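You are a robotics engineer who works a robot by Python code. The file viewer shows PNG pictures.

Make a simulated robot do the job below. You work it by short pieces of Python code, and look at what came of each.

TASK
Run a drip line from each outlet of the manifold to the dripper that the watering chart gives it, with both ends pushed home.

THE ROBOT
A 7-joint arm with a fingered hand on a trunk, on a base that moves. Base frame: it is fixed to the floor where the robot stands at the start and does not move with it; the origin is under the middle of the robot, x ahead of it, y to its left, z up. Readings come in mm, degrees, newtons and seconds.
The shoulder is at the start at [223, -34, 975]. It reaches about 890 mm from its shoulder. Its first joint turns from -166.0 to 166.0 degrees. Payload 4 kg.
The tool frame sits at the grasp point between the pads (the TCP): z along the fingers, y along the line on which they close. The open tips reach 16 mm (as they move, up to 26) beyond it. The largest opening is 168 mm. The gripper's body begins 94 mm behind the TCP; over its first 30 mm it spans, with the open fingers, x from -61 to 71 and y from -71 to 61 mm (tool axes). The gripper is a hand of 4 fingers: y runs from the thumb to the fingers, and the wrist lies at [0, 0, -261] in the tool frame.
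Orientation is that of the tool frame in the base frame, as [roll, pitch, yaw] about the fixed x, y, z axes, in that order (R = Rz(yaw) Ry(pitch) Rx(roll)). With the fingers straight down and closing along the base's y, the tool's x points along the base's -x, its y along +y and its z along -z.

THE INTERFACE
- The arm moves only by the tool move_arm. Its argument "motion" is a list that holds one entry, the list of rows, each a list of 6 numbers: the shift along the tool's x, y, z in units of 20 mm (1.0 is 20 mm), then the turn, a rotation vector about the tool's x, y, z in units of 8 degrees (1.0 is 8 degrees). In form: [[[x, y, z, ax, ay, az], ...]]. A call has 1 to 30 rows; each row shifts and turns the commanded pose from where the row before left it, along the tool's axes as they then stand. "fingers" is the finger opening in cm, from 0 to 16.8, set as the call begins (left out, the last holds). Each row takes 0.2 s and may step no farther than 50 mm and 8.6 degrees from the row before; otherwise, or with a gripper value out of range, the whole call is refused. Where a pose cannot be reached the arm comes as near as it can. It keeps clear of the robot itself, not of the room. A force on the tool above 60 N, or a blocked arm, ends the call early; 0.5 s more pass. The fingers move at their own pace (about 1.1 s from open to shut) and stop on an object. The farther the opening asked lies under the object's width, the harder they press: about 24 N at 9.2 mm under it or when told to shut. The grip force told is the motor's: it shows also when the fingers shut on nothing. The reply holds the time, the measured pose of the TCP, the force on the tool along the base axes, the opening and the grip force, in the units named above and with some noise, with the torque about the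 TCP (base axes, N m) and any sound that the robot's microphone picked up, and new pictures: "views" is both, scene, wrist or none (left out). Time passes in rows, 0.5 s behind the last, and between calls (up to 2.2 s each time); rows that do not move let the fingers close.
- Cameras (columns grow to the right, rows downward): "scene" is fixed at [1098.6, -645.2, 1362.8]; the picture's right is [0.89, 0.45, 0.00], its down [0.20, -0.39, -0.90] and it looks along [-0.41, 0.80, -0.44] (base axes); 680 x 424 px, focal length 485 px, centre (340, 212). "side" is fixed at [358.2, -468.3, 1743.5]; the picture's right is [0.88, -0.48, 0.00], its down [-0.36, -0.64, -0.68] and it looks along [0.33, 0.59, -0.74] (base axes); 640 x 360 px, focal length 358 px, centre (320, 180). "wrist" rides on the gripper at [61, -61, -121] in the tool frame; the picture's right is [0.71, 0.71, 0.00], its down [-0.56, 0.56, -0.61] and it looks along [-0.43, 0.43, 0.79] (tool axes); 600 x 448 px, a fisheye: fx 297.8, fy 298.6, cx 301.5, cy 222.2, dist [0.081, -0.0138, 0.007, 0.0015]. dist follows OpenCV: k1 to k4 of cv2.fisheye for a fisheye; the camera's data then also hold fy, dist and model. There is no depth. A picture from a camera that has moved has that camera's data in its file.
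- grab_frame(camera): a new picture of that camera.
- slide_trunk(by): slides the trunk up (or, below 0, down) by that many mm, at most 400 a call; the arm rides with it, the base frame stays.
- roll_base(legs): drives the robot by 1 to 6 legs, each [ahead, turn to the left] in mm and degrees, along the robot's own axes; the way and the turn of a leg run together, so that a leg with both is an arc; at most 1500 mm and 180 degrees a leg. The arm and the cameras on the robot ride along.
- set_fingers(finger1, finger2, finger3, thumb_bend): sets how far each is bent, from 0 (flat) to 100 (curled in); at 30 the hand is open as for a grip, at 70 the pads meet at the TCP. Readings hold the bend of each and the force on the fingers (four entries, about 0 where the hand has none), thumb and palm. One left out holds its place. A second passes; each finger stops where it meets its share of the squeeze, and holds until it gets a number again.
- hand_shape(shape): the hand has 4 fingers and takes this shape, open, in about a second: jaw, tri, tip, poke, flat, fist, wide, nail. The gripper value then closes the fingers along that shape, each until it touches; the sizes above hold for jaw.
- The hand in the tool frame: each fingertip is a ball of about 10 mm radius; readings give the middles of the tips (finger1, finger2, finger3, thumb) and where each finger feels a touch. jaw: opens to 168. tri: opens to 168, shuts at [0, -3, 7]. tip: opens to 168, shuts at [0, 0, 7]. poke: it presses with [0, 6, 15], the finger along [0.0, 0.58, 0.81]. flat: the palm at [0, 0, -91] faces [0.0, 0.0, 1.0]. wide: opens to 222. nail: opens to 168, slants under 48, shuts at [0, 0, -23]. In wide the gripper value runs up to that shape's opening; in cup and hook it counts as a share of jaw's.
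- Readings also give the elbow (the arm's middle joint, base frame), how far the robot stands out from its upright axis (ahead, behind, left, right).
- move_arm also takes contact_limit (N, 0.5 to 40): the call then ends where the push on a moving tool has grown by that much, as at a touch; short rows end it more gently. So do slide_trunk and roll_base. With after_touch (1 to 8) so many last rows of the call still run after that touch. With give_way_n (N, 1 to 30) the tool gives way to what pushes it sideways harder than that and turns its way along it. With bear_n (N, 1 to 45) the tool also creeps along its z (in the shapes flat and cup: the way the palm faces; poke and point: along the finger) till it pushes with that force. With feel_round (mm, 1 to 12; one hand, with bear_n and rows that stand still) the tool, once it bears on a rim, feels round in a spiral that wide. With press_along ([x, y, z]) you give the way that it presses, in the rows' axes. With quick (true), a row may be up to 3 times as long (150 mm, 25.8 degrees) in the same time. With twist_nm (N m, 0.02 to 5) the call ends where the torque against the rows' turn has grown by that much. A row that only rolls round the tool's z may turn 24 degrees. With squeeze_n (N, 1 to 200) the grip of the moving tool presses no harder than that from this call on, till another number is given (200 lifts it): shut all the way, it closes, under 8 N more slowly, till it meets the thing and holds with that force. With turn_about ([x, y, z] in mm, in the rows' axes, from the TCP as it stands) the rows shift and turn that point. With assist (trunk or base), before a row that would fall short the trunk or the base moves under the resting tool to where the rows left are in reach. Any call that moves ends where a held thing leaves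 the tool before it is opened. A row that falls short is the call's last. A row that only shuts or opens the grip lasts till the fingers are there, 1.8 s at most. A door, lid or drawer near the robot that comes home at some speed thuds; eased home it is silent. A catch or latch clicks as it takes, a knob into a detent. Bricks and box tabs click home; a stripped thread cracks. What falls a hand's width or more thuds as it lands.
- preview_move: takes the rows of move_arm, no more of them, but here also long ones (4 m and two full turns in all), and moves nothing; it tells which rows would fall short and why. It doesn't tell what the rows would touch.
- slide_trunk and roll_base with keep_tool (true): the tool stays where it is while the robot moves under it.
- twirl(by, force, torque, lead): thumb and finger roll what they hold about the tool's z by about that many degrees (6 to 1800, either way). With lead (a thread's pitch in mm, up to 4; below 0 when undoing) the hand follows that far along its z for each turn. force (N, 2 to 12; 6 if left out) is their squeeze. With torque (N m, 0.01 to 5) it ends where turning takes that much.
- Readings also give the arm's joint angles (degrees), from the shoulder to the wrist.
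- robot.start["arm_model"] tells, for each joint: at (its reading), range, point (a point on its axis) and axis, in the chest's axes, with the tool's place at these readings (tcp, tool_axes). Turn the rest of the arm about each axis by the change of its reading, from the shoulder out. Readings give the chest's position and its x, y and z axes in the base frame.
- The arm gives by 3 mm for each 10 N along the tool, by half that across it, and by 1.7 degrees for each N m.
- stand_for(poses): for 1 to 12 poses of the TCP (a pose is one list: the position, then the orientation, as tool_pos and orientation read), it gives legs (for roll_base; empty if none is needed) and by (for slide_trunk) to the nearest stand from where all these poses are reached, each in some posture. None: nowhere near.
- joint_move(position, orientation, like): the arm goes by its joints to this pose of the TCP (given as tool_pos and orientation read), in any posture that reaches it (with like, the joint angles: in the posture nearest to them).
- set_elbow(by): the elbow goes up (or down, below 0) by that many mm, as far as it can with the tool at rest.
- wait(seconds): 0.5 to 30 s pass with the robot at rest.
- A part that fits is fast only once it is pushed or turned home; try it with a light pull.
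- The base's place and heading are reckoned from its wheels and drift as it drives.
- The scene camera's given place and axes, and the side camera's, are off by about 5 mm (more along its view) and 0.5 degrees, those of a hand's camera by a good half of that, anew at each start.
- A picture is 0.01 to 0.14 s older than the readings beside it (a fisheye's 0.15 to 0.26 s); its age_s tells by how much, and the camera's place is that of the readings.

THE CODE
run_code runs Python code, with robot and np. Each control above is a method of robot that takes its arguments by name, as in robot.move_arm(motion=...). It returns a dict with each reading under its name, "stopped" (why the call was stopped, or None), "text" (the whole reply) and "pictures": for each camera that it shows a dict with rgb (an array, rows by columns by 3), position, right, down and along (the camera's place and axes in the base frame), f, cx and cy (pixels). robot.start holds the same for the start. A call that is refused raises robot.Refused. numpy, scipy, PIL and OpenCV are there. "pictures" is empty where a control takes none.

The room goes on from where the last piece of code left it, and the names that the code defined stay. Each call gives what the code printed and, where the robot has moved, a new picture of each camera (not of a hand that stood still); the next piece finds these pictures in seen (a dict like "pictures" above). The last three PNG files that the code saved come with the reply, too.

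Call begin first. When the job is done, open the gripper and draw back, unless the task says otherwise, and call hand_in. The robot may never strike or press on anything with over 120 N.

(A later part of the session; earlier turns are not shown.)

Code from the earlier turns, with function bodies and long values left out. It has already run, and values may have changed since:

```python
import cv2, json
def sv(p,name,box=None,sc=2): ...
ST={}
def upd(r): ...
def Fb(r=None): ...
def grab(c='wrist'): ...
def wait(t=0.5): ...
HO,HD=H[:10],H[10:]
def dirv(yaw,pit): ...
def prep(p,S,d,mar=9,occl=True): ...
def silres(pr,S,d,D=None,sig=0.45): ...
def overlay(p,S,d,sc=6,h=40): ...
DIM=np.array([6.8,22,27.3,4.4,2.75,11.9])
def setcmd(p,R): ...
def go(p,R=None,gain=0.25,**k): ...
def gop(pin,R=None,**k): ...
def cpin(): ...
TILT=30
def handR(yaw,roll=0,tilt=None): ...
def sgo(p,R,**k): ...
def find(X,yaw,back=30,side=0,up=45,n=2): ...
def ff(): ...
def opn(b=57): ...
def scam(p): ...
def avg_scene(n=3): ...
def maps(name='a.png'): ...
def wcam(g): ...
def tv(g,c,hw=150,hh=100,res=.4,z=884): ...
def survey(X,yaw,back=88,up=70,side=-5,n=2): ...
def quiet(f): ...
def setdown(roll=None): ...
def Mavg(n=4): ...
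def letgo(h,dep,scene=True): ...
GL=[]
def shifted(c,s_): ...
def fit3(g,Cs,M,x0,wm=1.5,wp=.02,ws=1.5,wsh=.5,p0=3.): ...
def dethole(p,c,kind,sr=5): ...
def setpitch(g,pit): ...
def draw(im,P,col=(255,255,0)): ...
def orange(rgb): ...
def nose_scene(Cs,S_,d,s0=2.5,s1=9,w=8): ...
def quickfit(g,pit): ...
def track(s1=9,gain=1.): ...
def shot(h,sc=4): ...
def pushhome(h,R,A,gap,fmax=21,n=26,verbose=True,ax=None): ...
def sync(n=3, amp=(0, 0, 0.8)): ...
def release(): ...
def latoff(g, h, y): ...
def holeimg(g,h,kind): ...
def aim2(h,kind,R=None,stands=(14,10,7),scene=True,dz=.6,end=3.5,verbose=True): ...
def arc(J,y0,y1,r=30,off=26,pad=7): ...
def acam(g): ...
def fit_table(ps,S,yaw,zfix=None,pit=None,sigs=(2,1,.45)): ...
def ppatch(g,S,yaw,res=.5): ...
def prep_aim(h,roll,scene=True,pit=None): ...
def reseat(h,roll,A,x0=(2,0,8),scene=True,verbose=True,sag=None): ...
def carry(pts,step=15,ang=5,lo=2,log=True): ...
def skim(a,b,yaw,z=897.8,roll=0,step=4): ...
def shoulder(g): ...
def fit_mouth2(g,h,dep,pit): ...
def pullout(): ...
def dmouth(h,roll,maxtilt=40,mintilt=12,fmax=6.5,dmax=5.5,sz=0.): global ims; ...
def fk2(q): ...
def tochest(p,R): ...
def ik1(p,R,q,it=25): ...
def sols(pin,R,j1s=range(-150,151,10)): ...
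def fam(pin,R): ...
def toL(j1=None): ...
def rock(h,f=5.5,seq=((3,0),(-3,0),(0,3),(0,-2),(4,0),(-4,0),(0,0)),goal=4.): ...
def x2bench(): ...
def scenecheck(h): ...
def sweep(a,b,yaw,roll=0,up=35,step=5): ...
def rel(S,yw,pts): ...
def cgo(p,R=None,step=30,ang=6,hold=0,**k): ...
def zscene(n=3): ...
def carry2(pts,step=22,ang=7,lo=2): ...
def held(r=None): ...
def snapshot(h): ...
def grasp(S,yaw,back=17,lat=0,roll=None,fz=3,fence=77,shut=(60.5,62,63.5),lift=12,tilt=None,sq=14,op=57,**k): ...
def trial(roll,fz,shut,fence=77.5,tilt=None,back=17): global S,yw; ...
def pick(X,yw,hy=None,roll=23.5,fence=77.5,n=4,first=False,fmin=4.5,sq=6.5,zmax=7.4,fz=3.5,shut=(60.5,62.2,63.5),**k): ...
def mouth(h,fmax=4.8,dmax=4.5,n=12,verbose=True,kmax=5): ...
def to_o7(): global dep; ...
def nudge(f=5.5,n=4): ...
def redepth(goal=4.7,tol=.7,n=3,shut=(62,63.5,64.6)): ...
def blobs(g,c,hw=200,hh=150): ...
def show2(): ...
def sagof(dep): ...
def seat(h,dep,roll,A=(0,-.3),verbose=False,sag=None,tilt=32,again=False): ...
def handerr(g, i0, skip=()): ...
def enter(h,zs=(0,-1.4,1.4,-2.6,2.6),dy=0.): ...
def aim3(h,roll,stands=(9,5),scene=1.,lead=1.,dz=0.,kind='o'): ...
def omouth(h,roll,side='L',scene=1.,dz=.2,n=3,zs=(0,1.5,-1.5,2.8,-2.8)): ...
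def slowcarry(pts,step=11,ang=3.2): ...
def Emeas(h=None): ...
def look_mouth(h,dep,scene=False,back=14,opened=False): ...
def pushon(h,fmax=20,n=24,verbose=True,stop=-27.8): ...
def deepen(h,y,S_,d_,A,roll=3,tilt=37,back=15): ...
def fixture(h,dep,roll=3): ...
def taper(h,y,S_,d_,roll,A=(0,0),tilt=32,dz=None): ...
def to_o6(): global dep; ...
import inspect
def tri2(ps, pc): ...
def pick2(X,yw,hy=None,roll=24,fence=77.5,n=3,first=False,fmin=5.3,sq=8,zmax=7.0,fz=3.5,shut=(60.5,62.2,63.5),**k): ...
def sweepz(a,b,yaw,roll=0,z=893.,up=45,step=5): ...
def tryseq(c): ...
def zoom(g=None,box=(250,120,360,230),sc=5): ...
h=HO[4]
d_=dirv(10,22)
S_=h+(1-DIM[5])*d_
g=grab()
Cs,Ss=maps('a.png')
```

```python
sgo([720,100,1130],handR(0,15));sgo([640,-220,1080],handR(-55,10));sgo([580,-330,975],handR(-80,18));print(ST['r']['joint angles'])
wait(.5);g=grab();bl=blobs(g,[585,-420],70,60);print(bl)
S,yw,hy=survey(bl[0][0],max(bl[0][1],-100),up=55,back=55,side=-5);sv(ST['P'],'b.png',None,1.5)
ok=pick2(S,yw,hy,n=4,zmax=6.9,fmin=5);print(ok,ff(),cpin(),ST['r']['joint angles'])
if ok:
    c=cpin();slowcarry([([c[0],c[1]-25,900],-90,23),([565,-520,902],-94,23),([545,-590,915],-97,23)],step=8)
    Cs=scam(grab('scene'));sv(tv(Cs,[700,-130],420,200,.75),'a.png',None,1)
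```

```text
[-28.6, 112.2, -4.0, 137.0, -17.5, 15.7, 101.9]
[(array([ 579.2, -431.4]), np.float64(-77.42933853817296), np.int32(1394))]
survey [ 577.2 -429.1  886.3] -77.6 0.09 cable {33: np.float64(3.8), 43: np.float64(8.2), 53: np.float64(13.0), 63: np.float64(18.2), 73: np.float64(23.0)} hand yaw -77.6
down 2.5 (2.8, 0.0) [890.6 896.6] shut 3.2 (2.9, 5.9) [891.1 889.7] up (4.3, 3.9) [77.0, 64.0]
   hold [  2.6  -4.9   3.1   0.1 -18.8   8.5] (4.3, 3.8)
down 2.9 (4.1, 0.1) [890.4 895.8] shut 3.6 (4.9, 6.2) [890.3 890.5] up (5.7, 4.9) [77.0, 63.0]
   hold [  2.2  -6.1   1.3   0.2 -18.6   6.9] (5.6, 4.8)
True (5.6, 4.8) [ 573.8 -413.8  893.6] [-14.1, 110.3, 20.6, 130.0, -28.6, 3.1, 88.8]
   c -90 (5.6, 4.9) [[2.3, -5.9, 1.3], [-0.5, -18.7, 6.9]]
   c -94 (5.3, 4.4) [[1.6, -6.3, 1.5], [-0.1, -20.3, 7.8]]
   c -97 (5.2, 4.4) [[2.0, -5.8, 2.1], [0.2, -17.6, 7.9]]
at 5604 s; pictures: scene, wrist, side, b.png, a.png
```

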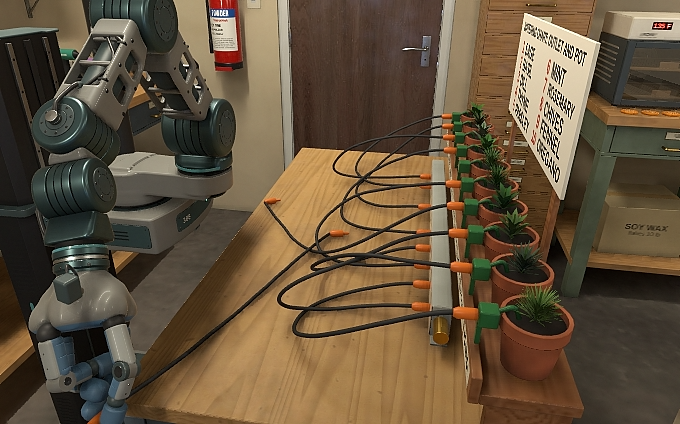

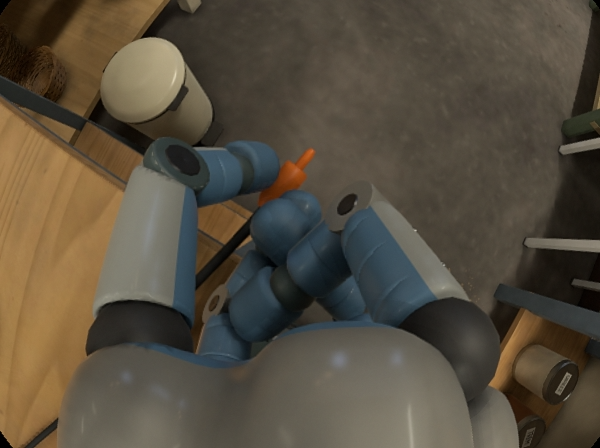

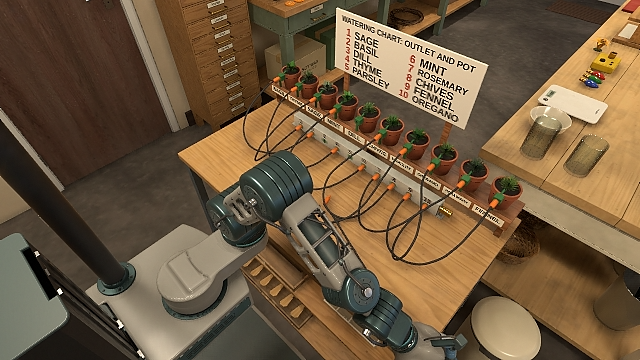

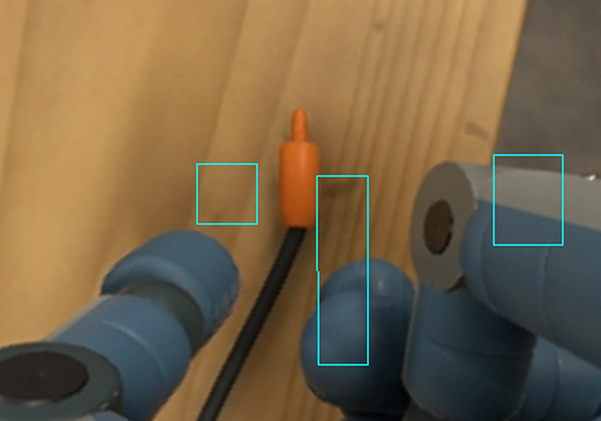

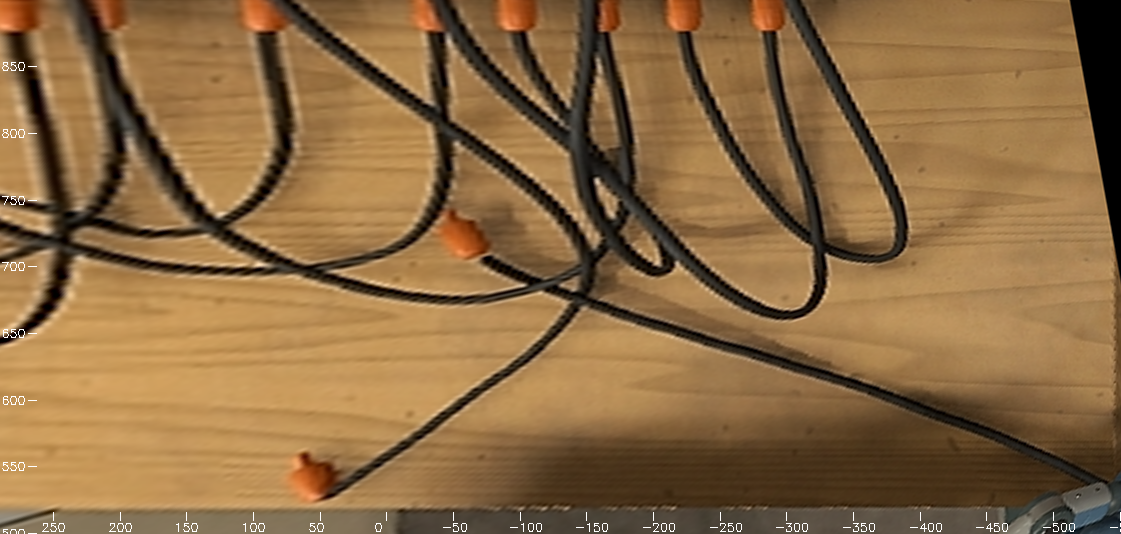

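```python
try:
    slowcarry([([665,-585,905],-88,23),([650,-498,899],-86,23)],step=10);setdown()
except Exception as e: print(e)
Cs=scam(grab('scene'));sv(tv(Cs,[700,-130],420,200,.75),'a.png',None,1)
```

```text
c -88 (5.2, 4.4) [[1.5, -5.3, 0.8], [-0.2, -18.3, 7.5]]
   c -86 (5.2, 4.5) [[1.1, -5.2, 2.3], [-0.6, -17.9, 7.2]]
at 5614 s; pictures: scene, wrist, side, a.png
```

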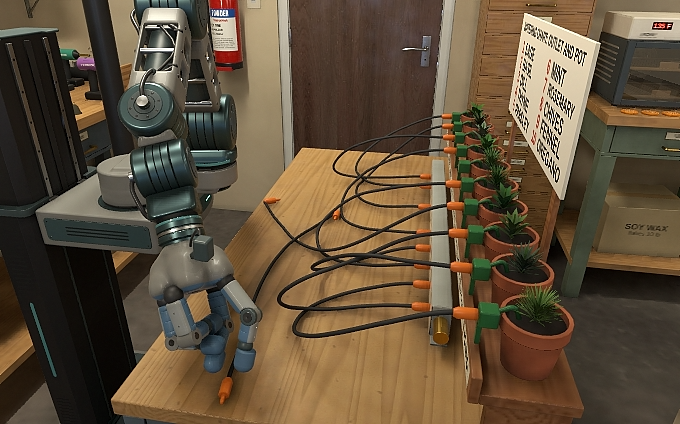

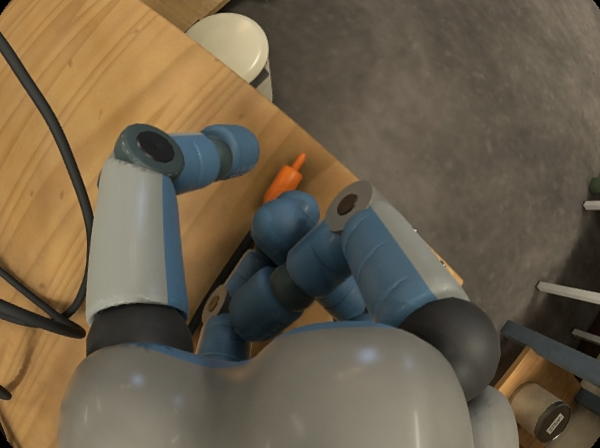

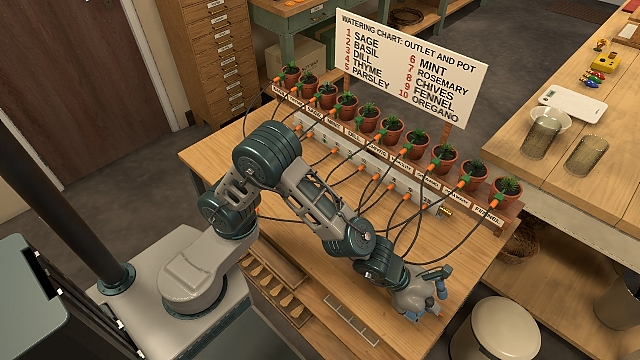

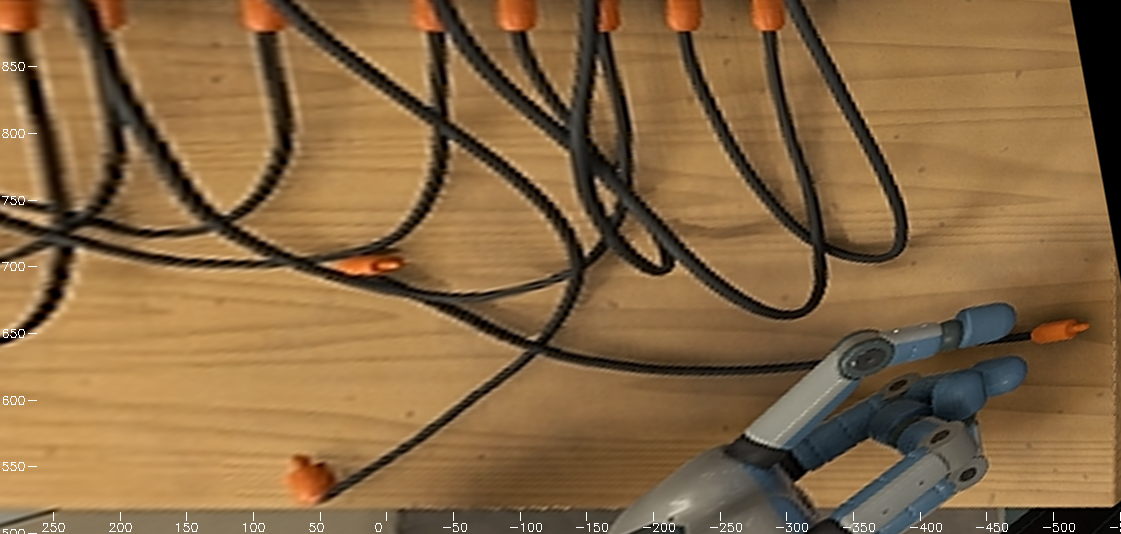

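```python
go(ST['cp']+[0,0,60]);sgo([630,-250,1070],handR(-50,10));sgo([640,-70,1030],handR(40,10));sgo([615,-70,1010],handR(70,15));wait(.5);g=grab();print(blobs(g,[690,10],50,45),ST['r']['joint angles']);sv(tv(g,[660,-20],130,110,.3),'b.png',None,1)
```

```text
[(array([702.3,  -5.6]), np.float64(-90.73575034131062), np.int32(1375))] [-23.9, 85.3, 14.1, 111.3, -71.3, 75.8, 30.8]
at 5623 s; pictures: scene, wrist, side, b.png
```

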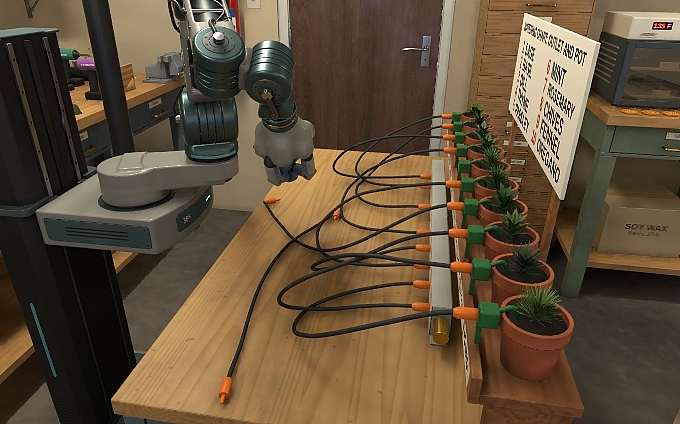

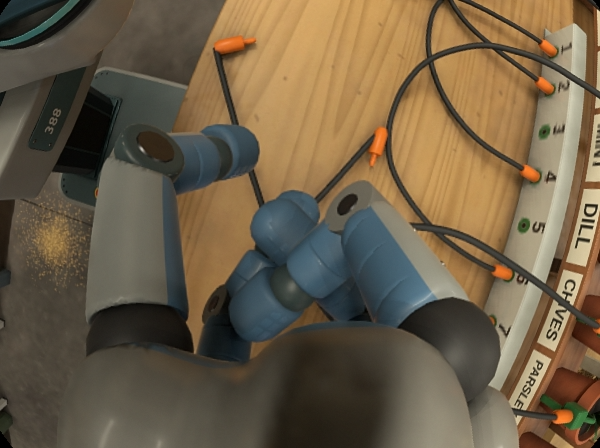

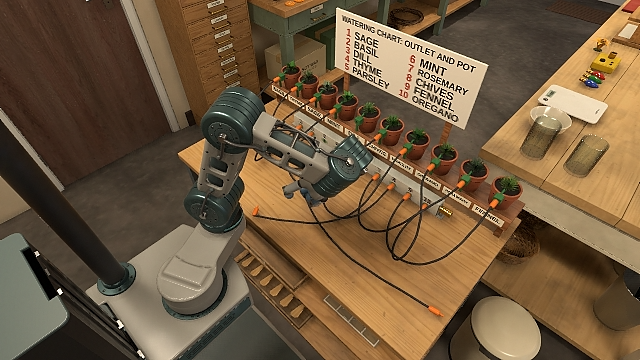

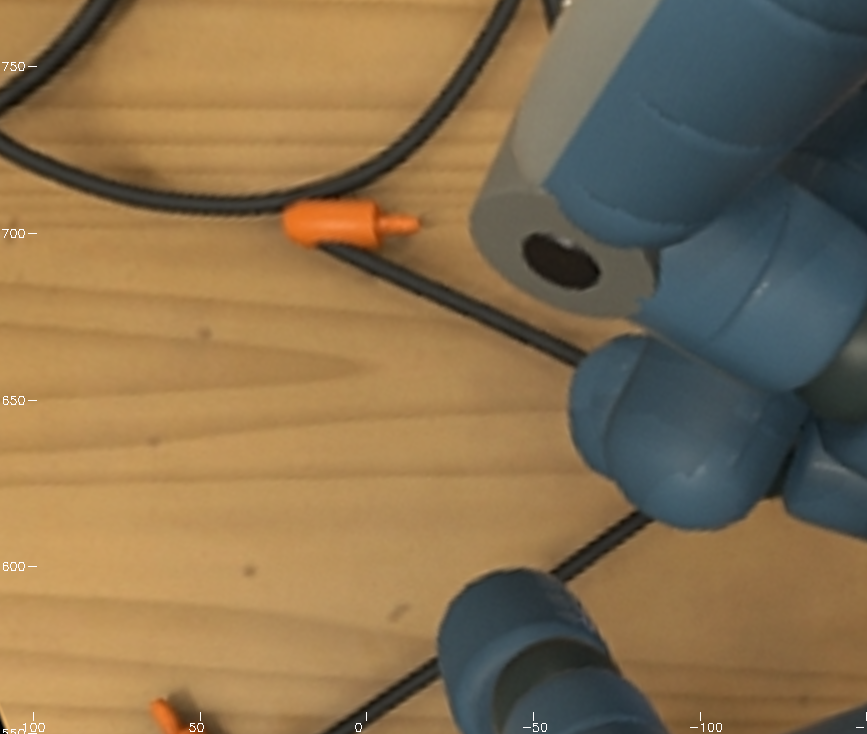

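```python
sgo([680,-50,1060],handR(10,0));sgo([665,-55,990],handR(-40,-8));print(ST['r']['joint angles'])
sweep([697,-38],[[660,-32],[624,-24]],-40,roll=-8,up=50)
tryseq([([640,-40,1000],-40,-5),([650,-50,1000],-40,0)]);tryseq([([700,-20,1090],-15,5),([680,-60,1080],-40,5)]);sgo([690,-30,1100],handR(40,10));sgo([600,-70,1000],handR(75,15));print(ST['r']['joint angles'])
wait(.5);g=grab();bl=blobs(g,[630,15],50,45);print(bl);sv(tv(g,[610,20],110,100,.3),'b.png',None,1)
```

```text
[-66.3, 72.7, -9.7, 135.4, 26.2, 29.5, 104.6]
thumb z 891.9 892.3
[640, -40, 1000] -40 every row is in reach
[700, -20, 1090] -15 every row is in reach
[-18.6, 79.3, 9.2, 119.3, -60.8, 76.6, 15.9]
[(array([639.5,  34.2]), np.float64(-19.000384753320564), np.int32(1368))]
at 5644 s; pictures: scene, wrist, side, b.png
```

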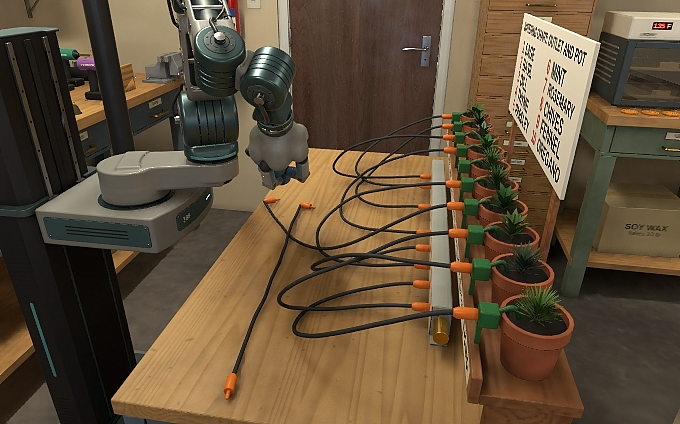

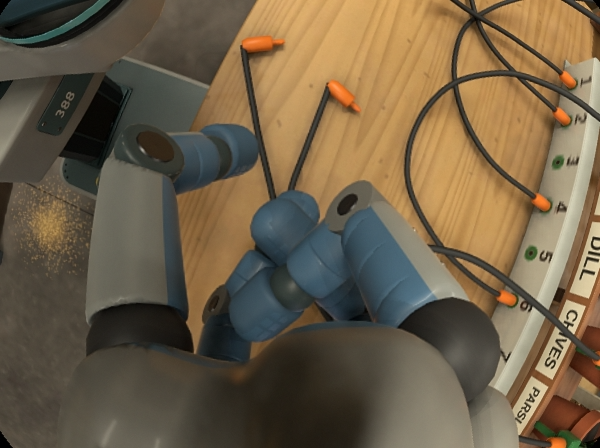

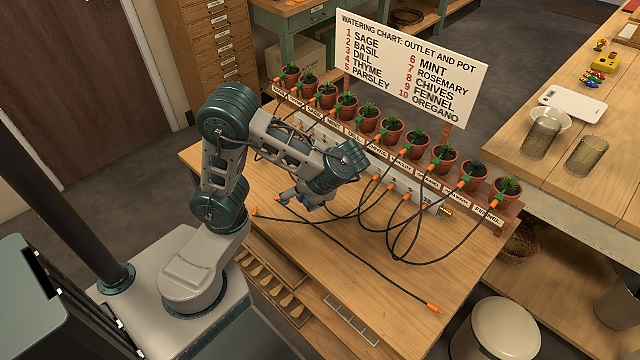

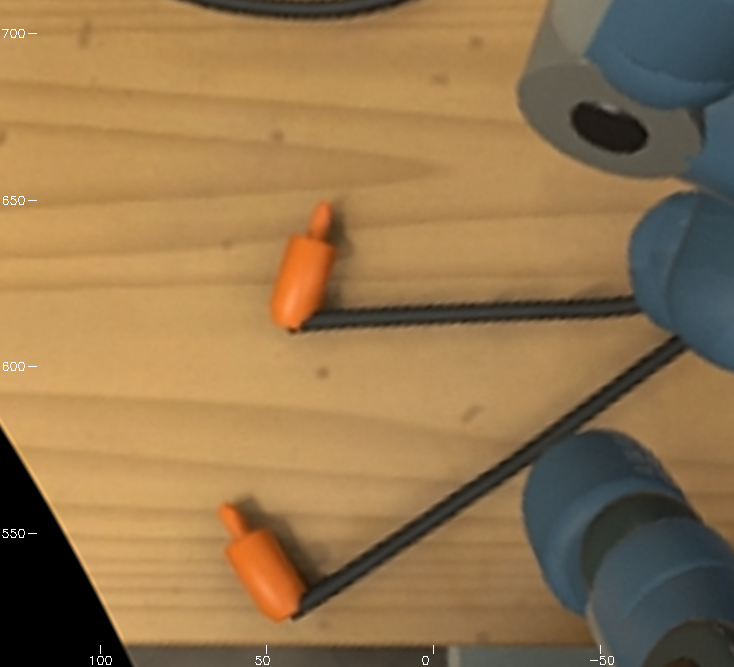

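```python
J=np.array([613.,42.])
pts=[J+r_*dirv(a_,0)[:2] for r_,a_ in ((37,-52),(32,-38),(31,-15),(31,5),(31,25),(31,45),(31,62),(31,76))]
sweep(pts[0],pts[1:],70,roll=-12,up=35)
sgo([600,-35,975],handR(85,18));wait(.5);g=grab();bl=blobs(g,[610,65],45,35);print(bl)
S,yw,hy=survey(bl[0][0],bl[0][1],up=55,back=55,side=5);sv(ST['P'],'a.png',None,1.5)
```

```text
thumb z 893.5 893.4
[(array([608.6,  70.6]), np.float64(71.82057521086878), np.int32(1389))]
survey [606.9  66.5 886.3] 72.2 0.14 cable {33: np.float64(-4.0)} hand yaw 81.1
at 5660 s; pictures: scene, wrist, side, a.png
```

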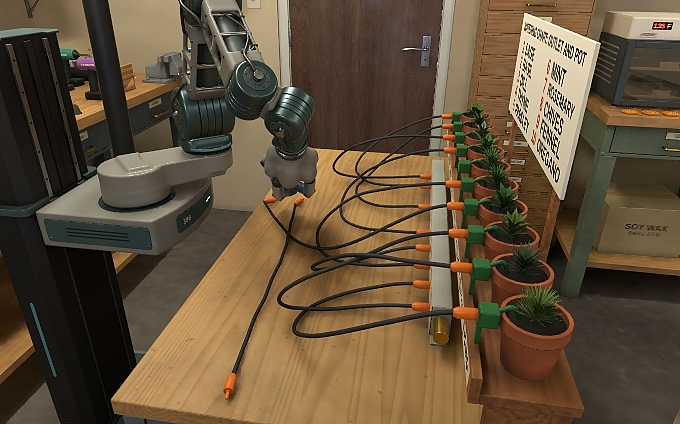

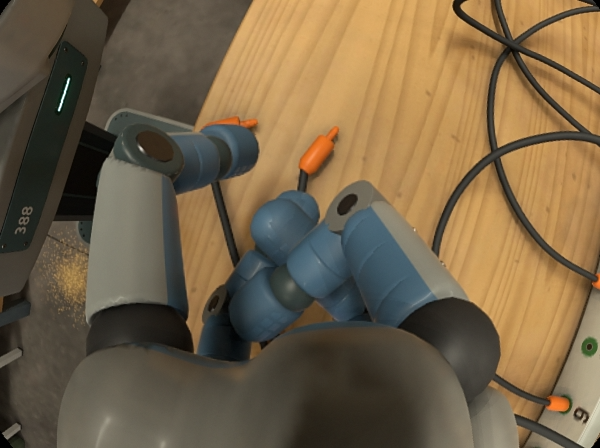

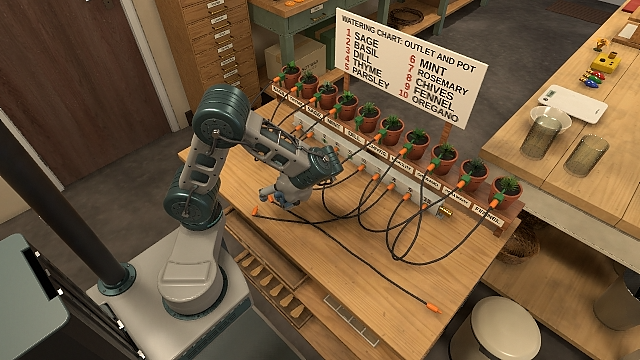

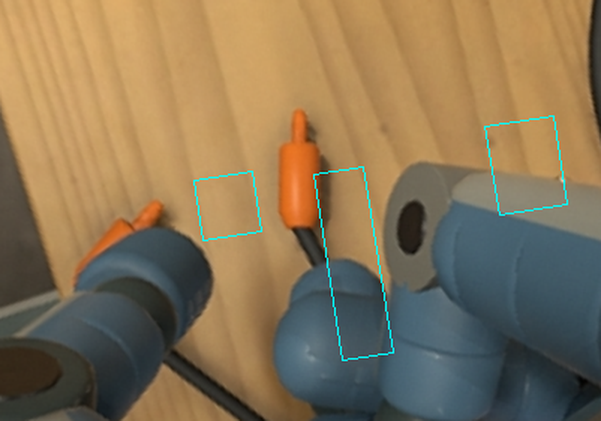

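```python
def pick3(X,yw,hy,roll=24,fence=77.5,n=4,sq=8,fz=3.5,shut=(60.5,62.2,63.5),ratio=.88,zmax=6.7,**k):
    for i in range(n):
        X,yw=quiet(lambda:find(X,yw,n=1));y2=max(hy,yw);G=X-17*dirv(yw,0);print(' plug',X[:2],round(yw,1))
        ok=grasp(G+17*dirv(y2,0),y2,roll=roll,fence=fence,fz=fz,shut=shut,sq=sq,lift=6,**k)
        if ok:
            M=Mavg(5);f=ff();print('   hold',M,f)
            if M is not None and M[5]<7 and min(f)<4.3: upd(robot.set_fingers(thumb_bend=63.7));M=Mavg(5);f=ff();print('   re',M,f)
            if M is not None and 5.2<min(f)<7.3 and f[1]/f[0]>=ratio-.005*i and M[5]<zmax+.07*i and M[2]>.8: GL.append((roll,fence,f,M));return True
        if ST['r']['stopped']: setcmd(ST['p'],ST['R'])
        if ok and min(ff())>1: setdown()
        else: opn(57);go(ST['cp']+[0,0,25])
        yw=(yw+2*y2)/3
    return False
ok=pick3(S,yw,93,n=4);print(ok,ff(),cpin(),ST['r']['joint angles'])
```

```text
plug [607.3  67.1] 72.2
down 2.4 (3.4, 0.1) [890.8 896.3] shut 3.9 (5.7, 8.2) [890.4 890.2] up (4.9, 3.5) [77.0, 63.0]
   hold [  0.1  -4.9  -2.1  -0.6 -18.7   7.1] (3.8, 2.6)
 plug [599.7  69.8] 97.7
down 2.9 (3.7, 0.0) [889.6 897. ] shut 4.1 (5.8, 7.3) [888.8 889.9] up (7.3, 6.5) [77.0, 64.0]
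   hold [  2.   -6.1   4.   -0.1 -18.9   8. ] (7.2, 6.5)
 plug [600.5  70. ] 97.4
down 3.1 (4.5, 0.1) [891.5 897.5] shut 4.2 (6.7, 8.1) [890.7 890.5] up (7.1, 5.9) [77.0, 63.0]
   hold [  1.2  -6.8   1.3  -0.5 -19.1   7. ] (6.9, 5.8)
 plug [601.9  71.7] 96.7
down 3.4 (4.0, 0.0) [889.9 895.5] shut 4.2 (5.9, 7.5) [890.2 890.9] up (5.8, 4.7) [77.0, 63.0]
   hold [ -0.4  -7.4  -0.9   0.2 -18.9   6.8] (5.8, 4.7)
False (0.1, 0.1) [603.7  54.6 921.1] [-42.3, 72.1, 26.3, 113.3, -41.4, 72.1, 7.1]
at 5731 s; pictures: scene, wrist, side
```

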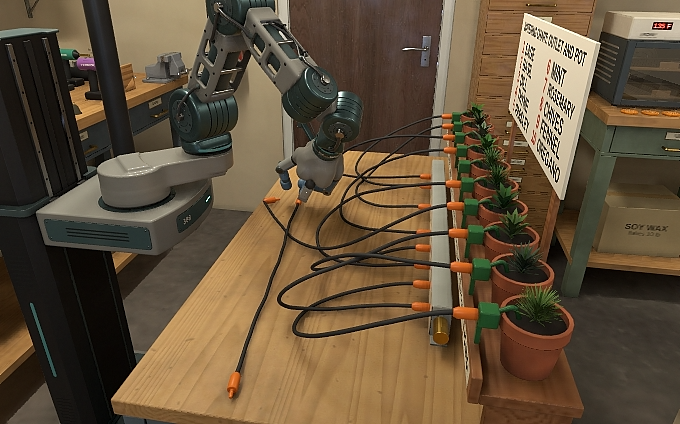

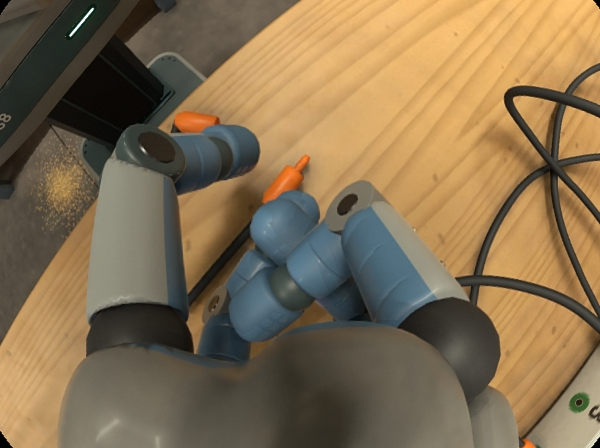

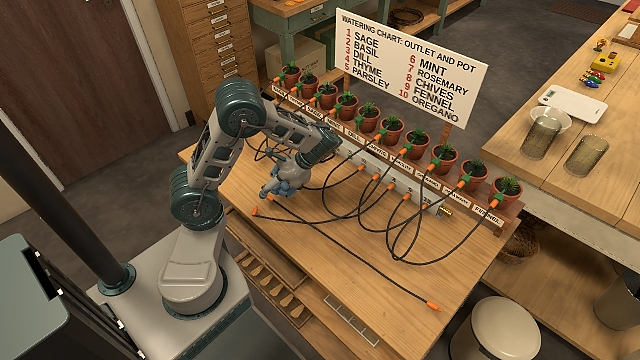

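```python
print(TILT)
def pick4(X,yw,hy,variants,ratio=.9,fence=77.5,sq=8,shut=(60.5,62.2,63.5)):
    for i,k in enumerate(variants):
        X,yw=quiet(lambda:find(X,yw,n=1));y2=max(hy,yw);G=X-17*dirv(yw,0);print(' plug',X[:2],round(yw,1),k)
        ok=grasp(G+17*dirv(y2,0),y2,fence=fence,shut=shut,sq=sq,lift=6,**k)
        if ok:
            M=Mavg(3);f=ff();print('   hold',M,f,round(f[1]/max(f[0],.1),2))
            if M is not None and M[5]<7.3 and min(f)<4.3: upd(robot.set_fingers(thumb_bend=63.7));M=Mavg(3);f=ff();print('   re',M,f)
            if M is not None and 5.2<min(f)<7.4 and f[1]/f[0]>=ratio and M[5]<7.2: GL.append((k['roll'],fence,f,M));return True
        if ST['r']['stopped']: setcmd(ST['p'],ST['R'])
        if ok and min(ff())>1: setdown()
        else: opn(57);go(ST['cp']+[0,0,25])
    return False
ok=pick4([602,72],97,96,[dict(roll=24,tilt=TILT-2,fz=3),dict(roll=23,tilt=TILT-2,fz=3),dict(roll=24,tilt=TILT-4,fz=3),dict(roll=25,tilt=TILT-2,fz=4),dict(roll=24,tilt=TILT+2,fz=3)]);print(ok,ff(),cpin())
```

```text
30
 plug [602.5  71.2] 96.9 {'roll': 24, 'tilt': 28, 'fz': 3}
down 2.2 (3.7, 0.1) [891.3 896.6] shut 4.0 (5.4, 8.2) [890.9 891.4] up (6.7, 5.3) [77.0, 63.0]
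   hold [  1.8  -6.    0.    0.1 -19.3   7. ] (6.7, 5.4) 0.81
 plug [603.3  71.1] 96.3 {'roll': 23, 'tilt': 28, 'fz': 3}
down 2.8 (3.6, 0.0) [889.7 894.5] shut 4.4 (5.1, 8.2) [889.9 890. ] up (6.9, 5.4) [77.0, 62.0]
   hold [ -0.1  -6.   -2.6   0.4 -19.1   7. ] (7.0, 5.2) 0.74
 plug [603.7  71.1] 96.3 {'roll': 24, 'tilt': 26, 'fz': 3}
down 3.1 (4.2, 0.0) [891.  895.9] shut 5.2 (3.2, 9.7) [890.5 890.2] up (3.9, 3.3) [77.0, 64.0]
   hold [  1.3  -4.7   1.3  -0.3 -18.    8. ] (3.9, 3.2) 0.82
 plug [606.6  72.1] 95.4 {'roll': 25, 'tilt': 28, 'fz': 4}
down 3.0 (3.6, 0.0) [890.2 897.7] shut 3.7 (6.1, 6.9) [890.5 891. ] up (5.5, 4.5) [77.0, 62.0]
   hold [ -0.2  -6.1   0.9  -0.2 -18.8   7. ] (7.0, 6.0) 0.86
 plug [607.9  72.4] 94.2 {'roll': 24, 'tilt': 32, 'fz': 3}
down 2.7 (4.1, 0.0) [890.7 896. ] shut 3.8 (5.4, 7.3) [890.8 890.6] up (6.4, 5.7) [77.0, 63.0]
   hold [  2.   -5.6   1.   -0.1 -19.    6.9] (6.5, 5.7) 0.88
False (0.0, 0.1) [609.3  55.6 921.2]
at 5815 s; pictures: scene, wrist, side
```

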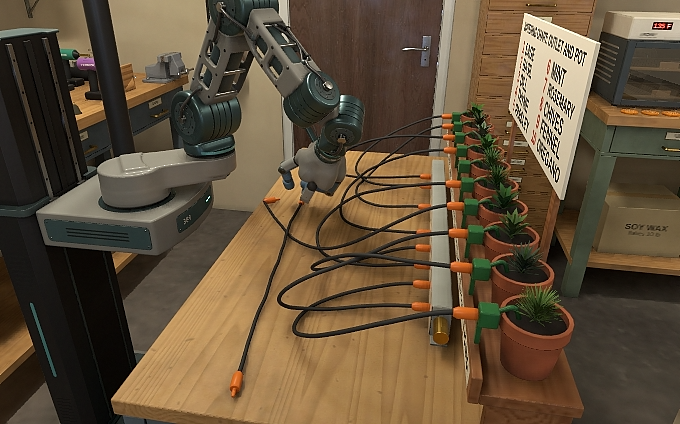

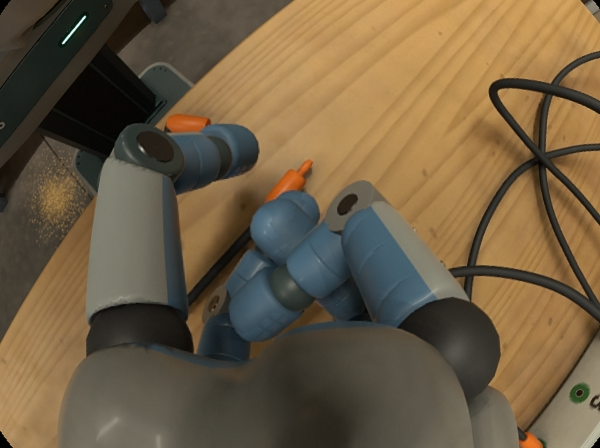

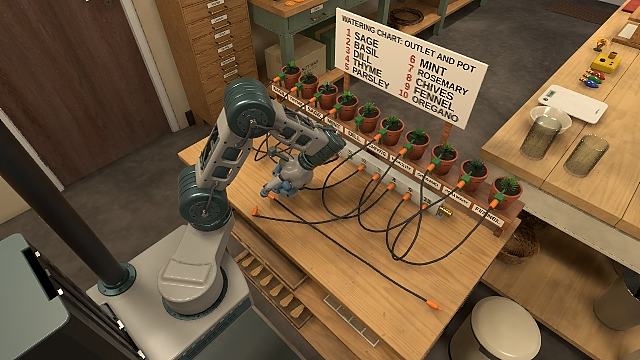

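```python
ok=pick4([609,72],94,94,[dict(roll=25,tilt=33,fz=3.5),dict(roll=24.5,tilt=34,fz=3.5),dict(roll=25.5,tilt=32,fz=3.5),dict(roll=25,tilt=35,fz=3.5)],ratio=.905);print(ok,ff(),cpin())
```

```text
plug [609.9  73.5] 93.2 {'roll': 25, 'tilt': 33, 'fz': 3.5}
down 3.0 (3.4, 0.0) [890.4 895.8] shut 3.3 (6.0, 7.3) [890.6 890.1] up (7.5, 6.2) [77.0, 63.0]
   hold [ -0.2  -5.9   1.8  -0.  -18.9   7.3] (7.5, 6.3) 0.84
 plug [610.5  73.6] 92.9 {'roll': 24.5, 'tilt': 34, 'fz': 3.5}
down 3.5 (4.6, 0.0) [889.4 897.1] shut 3.8 (5.1, 6.5) [889.7 889.9] up (6.5, 5.2) [77.0, 63.0]
   hold [ -0.8  -6.    0.9   0.1 -18.8   7.9] (6.5, 5.4) 0.83
 plug [613.   73.2] 92.5 {'roll': 25.5, 'tilt': 32, 'fz': 3.5}
down 3.3 (4.3, 0.1) [889.9 898.2] shut 4.1 (5.7, 6.7) [891.  890.2] up (6.1, 5.5) [77.0, 63.0]
   hold [ -0.2  -5.6   1.9   0.1 -18.4   8.2] (6.1, 5.6) 0.92
 plug [614.9  74.6] 91.0 {'roll': 25, 'tilt': 35, 'fz': 3.5}
down 3.0 (3.7, 0.1) [890.3 897.9] shut 4.0 (5.9, 3.4) [890.5 892.2] up (6.7, 5.6) [77.0, 63.0]
   hold [  0.4  -5.8   1.   -0.2 -18.9   6.5] (6.8, 5.8) 0.85
False (0.0, 0.0) [615.3  57.6 922.7]
at 5881 s; pictures: scene, wrist, side
```

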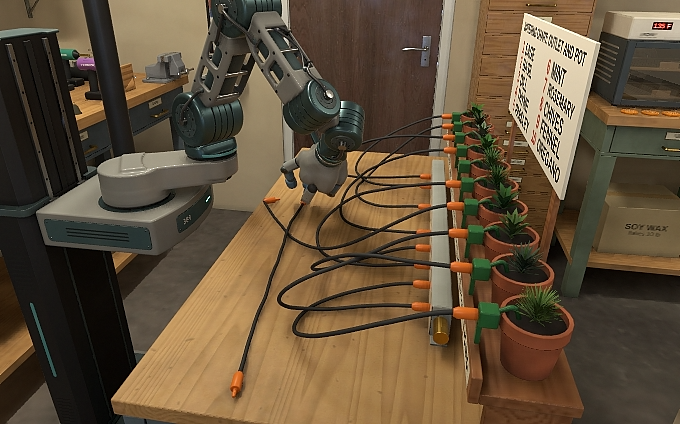

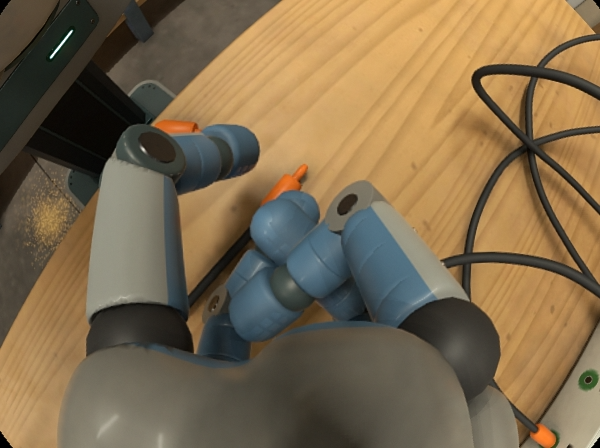

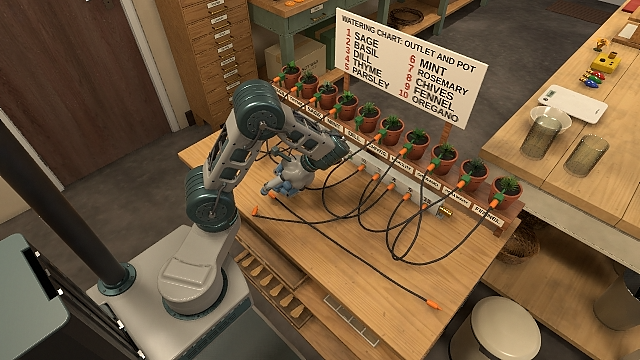

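```python
ok=pick4([615,74],91,92,[dict(roll=24,tilt=31,fz=3.5,back=18.7),dict(roll=24.5,tilt=30,fz=3.5,back=18.7),dict(roll=24,tilt=31,fz=4.5,back=19.5),dict(roll=24,tilt=30,fz=3.5,back=18)],ratio=.885);print(ok,ff(),cpin())
```

```text
plug [615.5  74.8] 91.1 {'roll': 24, 'tilt': 31, 'fz': 3.5, 'back': 18.7}
down 2.7 (3.4, 0.0) [891.5 896.2] shut 4.8 (5.9, 8.4) [891.5 891.2] up (6.8, 5.8) [77.0, 63.0]
   hold [  1.1  -6.    0.6   0.  -19.1   8.2] (6.9, 5.7) 0.83
 plug [617.4  74.5] 90.5 {'roll': 24.5, 'tilt': 30, 'fz': 3.5, 'back': 18.7}
down 2.6 (3.1, 0.1) [890.2 896.4] shut 2.9 (3.3, 0.8) [890.2 890.5] up (6.5, 5.8) [77.0, 63.0]
   hold [  3.3  -5.7   1.8   0.3 -19.    6.8] (6.8, 6.2) 0.91
True (6.8, 6.2) [617.5  55.7 895.4]
at 5910 s; pictures: scene, wrist, side
```

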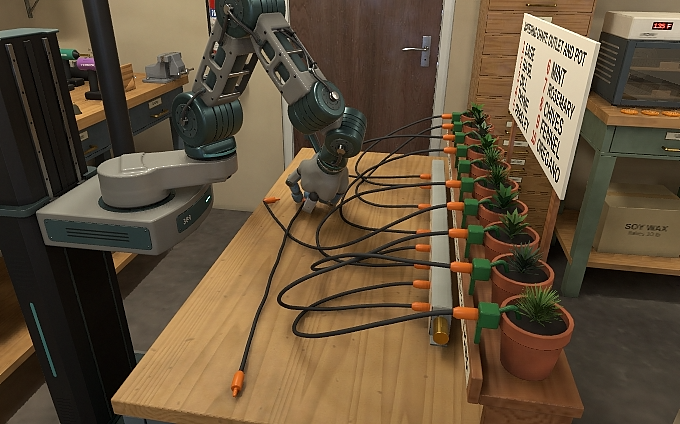

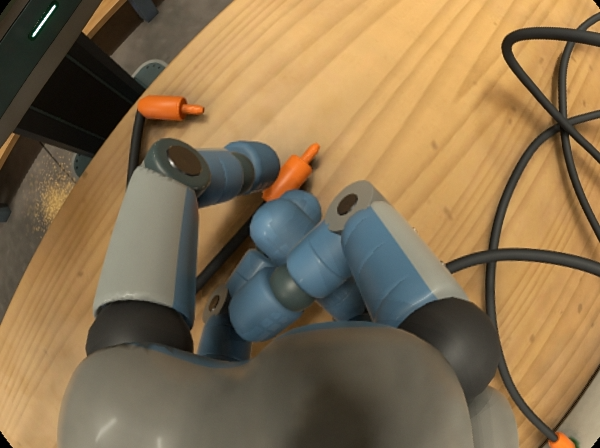

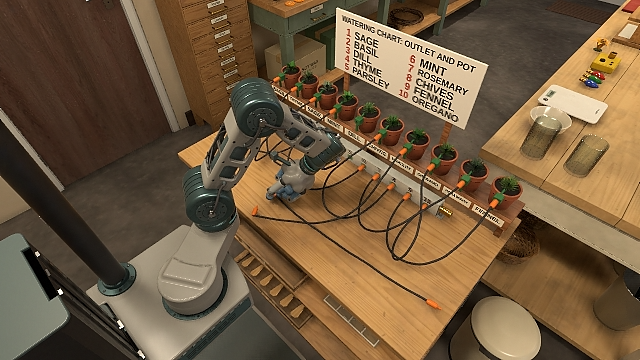

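```python
h=HO[4]
slowcarry([([622,52,912],86,20),([650,38,932],64,13),([700,32,942],40,11),([765,42,934],24,10),([835,62,925],16,10),([795,12,920],3,10),([815,-8,912],0,10),([856,h[1],904.5],0,10)],step=12,ang=3.5)
print(Fb(),Mavg(2))
```

```text
c 86 (6.8, 6.1) [[2.2, -6.6, 2.5], [0.6, -18.6, 7.0]]
   c 64 (6.8, 6.1) [[1.6, -5.9, 1.2], [-0.3, -17.8, 7.7]]
   c 40 (6.8, 6.0) [[0.3, -6.1, 0.8], [0.2, -18.9, 6.7]]
   c 24 (6.7, 6.0) [[0.3, -5.7, 1.5], [0.3, -18.4, 7.2]]
   c 16 (6.8, 6.1) [[0.6, -6.0, 1.4], [0.1, -19.5, 6.7]]
   c 3 (6.7, 6.0) [[1.0, -5.6, 2.1], [0.1, -18.7, 7.0]]
   c 0 (6.8, 6.0) [[1.0, -6.4, 2.2], [-0.8, -18.9, 7.4]]
   c 0 (6.9, 6.0) [[-0.3, -6.1, 2.2], [0.2, -18.8, 7.5]]
[-1.2  1.   0.2] [  0.1  -5.8   1.8  -0.5 -18.8   7.3]
at 5924 s; pictures: scene, wrist, side
```

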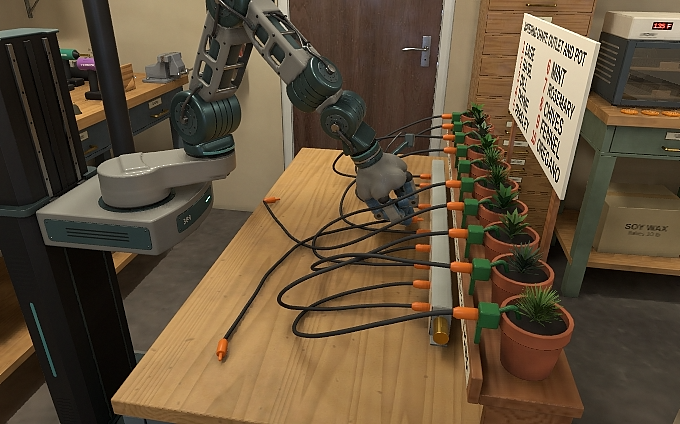

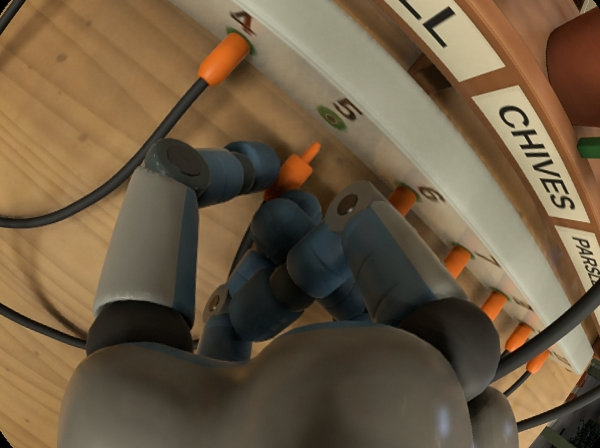

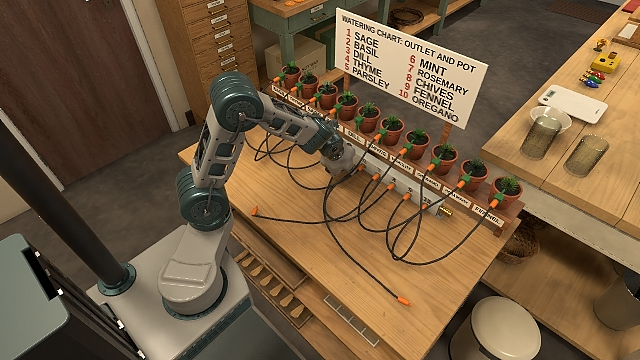

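```python
dep=omouth(h,10,side='L',n=2);print(dep,ff(),Mavg(2))
```

```text
aim 9 m 0.91 hole-nose [ 7.9 -1.2] read [1.4 0.7 1.2] vis None E [1.4 1.1 1.7] scene 0.3 x [ 3.1 12.8  0.4 -0.5  0.9 18.6] (7.0, 6.1)
   aim 5 m 0.92 hole-nose [ 6.1 -0.1] read [1.  0.8 1.3] vis None E [1.  1.2 1.8] scene -0.8 x [ 3.1 12.8  0.4 -0.6 -0.6 18.6] (7.0, 6.1)
   probe z 0.2 dep 1.8 slip 0.1 [-0.8 -0.2 -0.2] [-2.2 -0.1 -0.1] (7.0, 6.2)
  mouth 2.2/3.2/+0.1/-0.7(+0.0) 3.0/3.5/+0.8/-0.4(+0.8) 3.2/4.5/+0.0/+0.1(-0.6) 3.4/4.9/-0.3/-0.3(+1.5) 3.5/4.8/+0.8/+0.8(-1.2) 3.9/4.7/-0.0/-0.5(+2.0) 4.0/4.7/+0.5/+0.1(+0.0) | lat [0.7 0.2] slip 0.8 F [-4.7  0.5  0.1] (7.0, 6.4)
4.024646718884459 (7.0, 6.4) [  1.   -5.9   2.5   0.  -19.    6.9]
at 5935 s; pictures: scene, wrist, side, a.png
```

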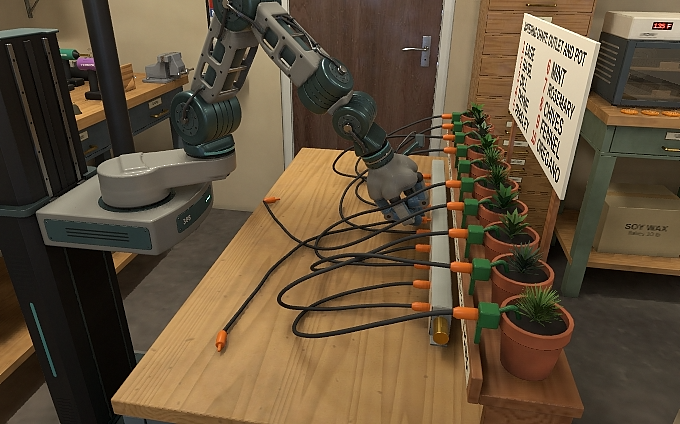

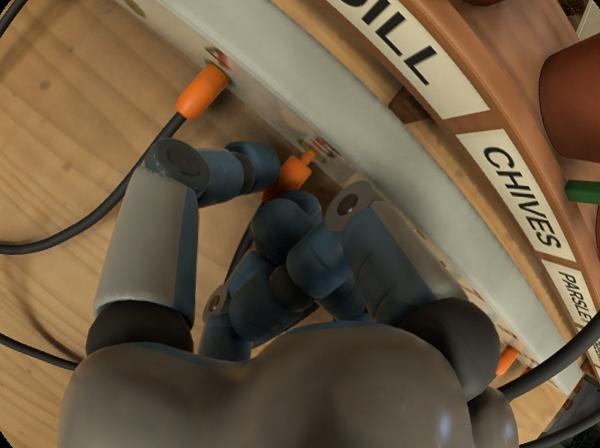

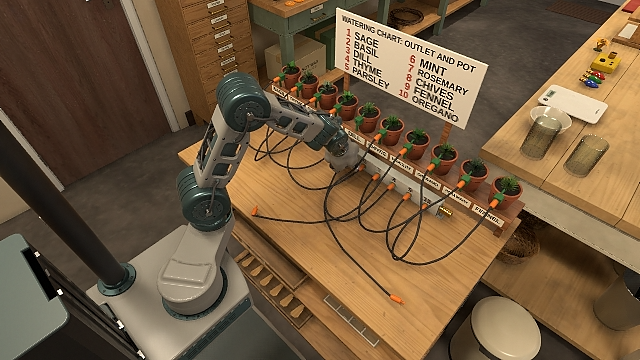

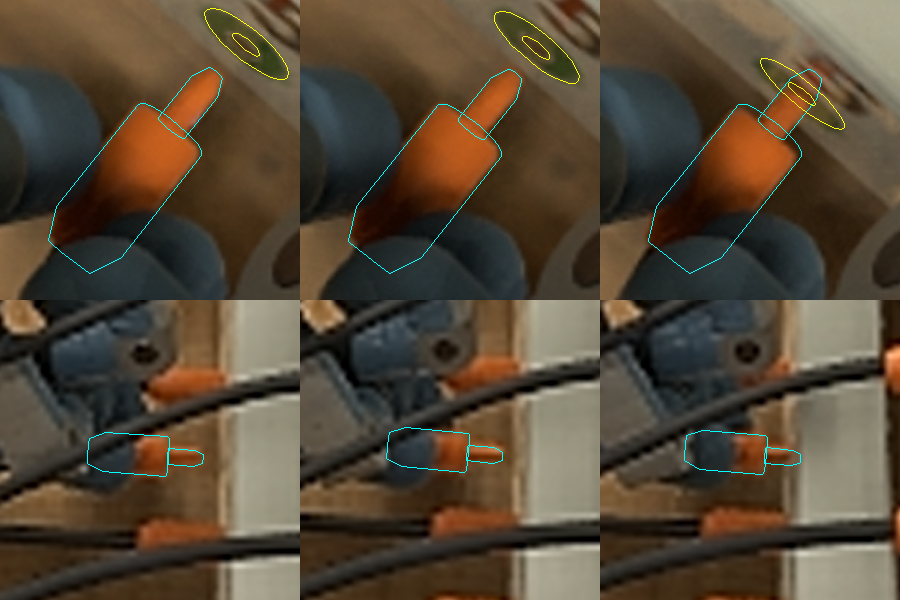

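```python
dep=mouth(h,fmax=6.2,dmax=5.6,kmax=8,n=10);print(dep,ff(),Mavg(2));sv(snapshot(h),'a.png',None,1)
```

```text
mouth 4.9/4.9/+0.1/-0.1(+0.8) 5.1/6.3/-0.3/+1.3(-0.6) 5.4/4.9/+0.5/-0.3(+1.5) 5.6/6.1/+0.5/+1.7(-1.2) 6.4/4.6/-0.1/-0.4(+2.0) | lat [0.7 0.5] slip 1.2 F [-7.5 -0.5 -0.3] (7.4, 6.7)
6.408539327825687 (7.4, 6.7) [  1.1  -5.9   1.9  -0.1 -19.1   7. ]
at 5940 s; pictures: scene, wrist, side, a.png
```

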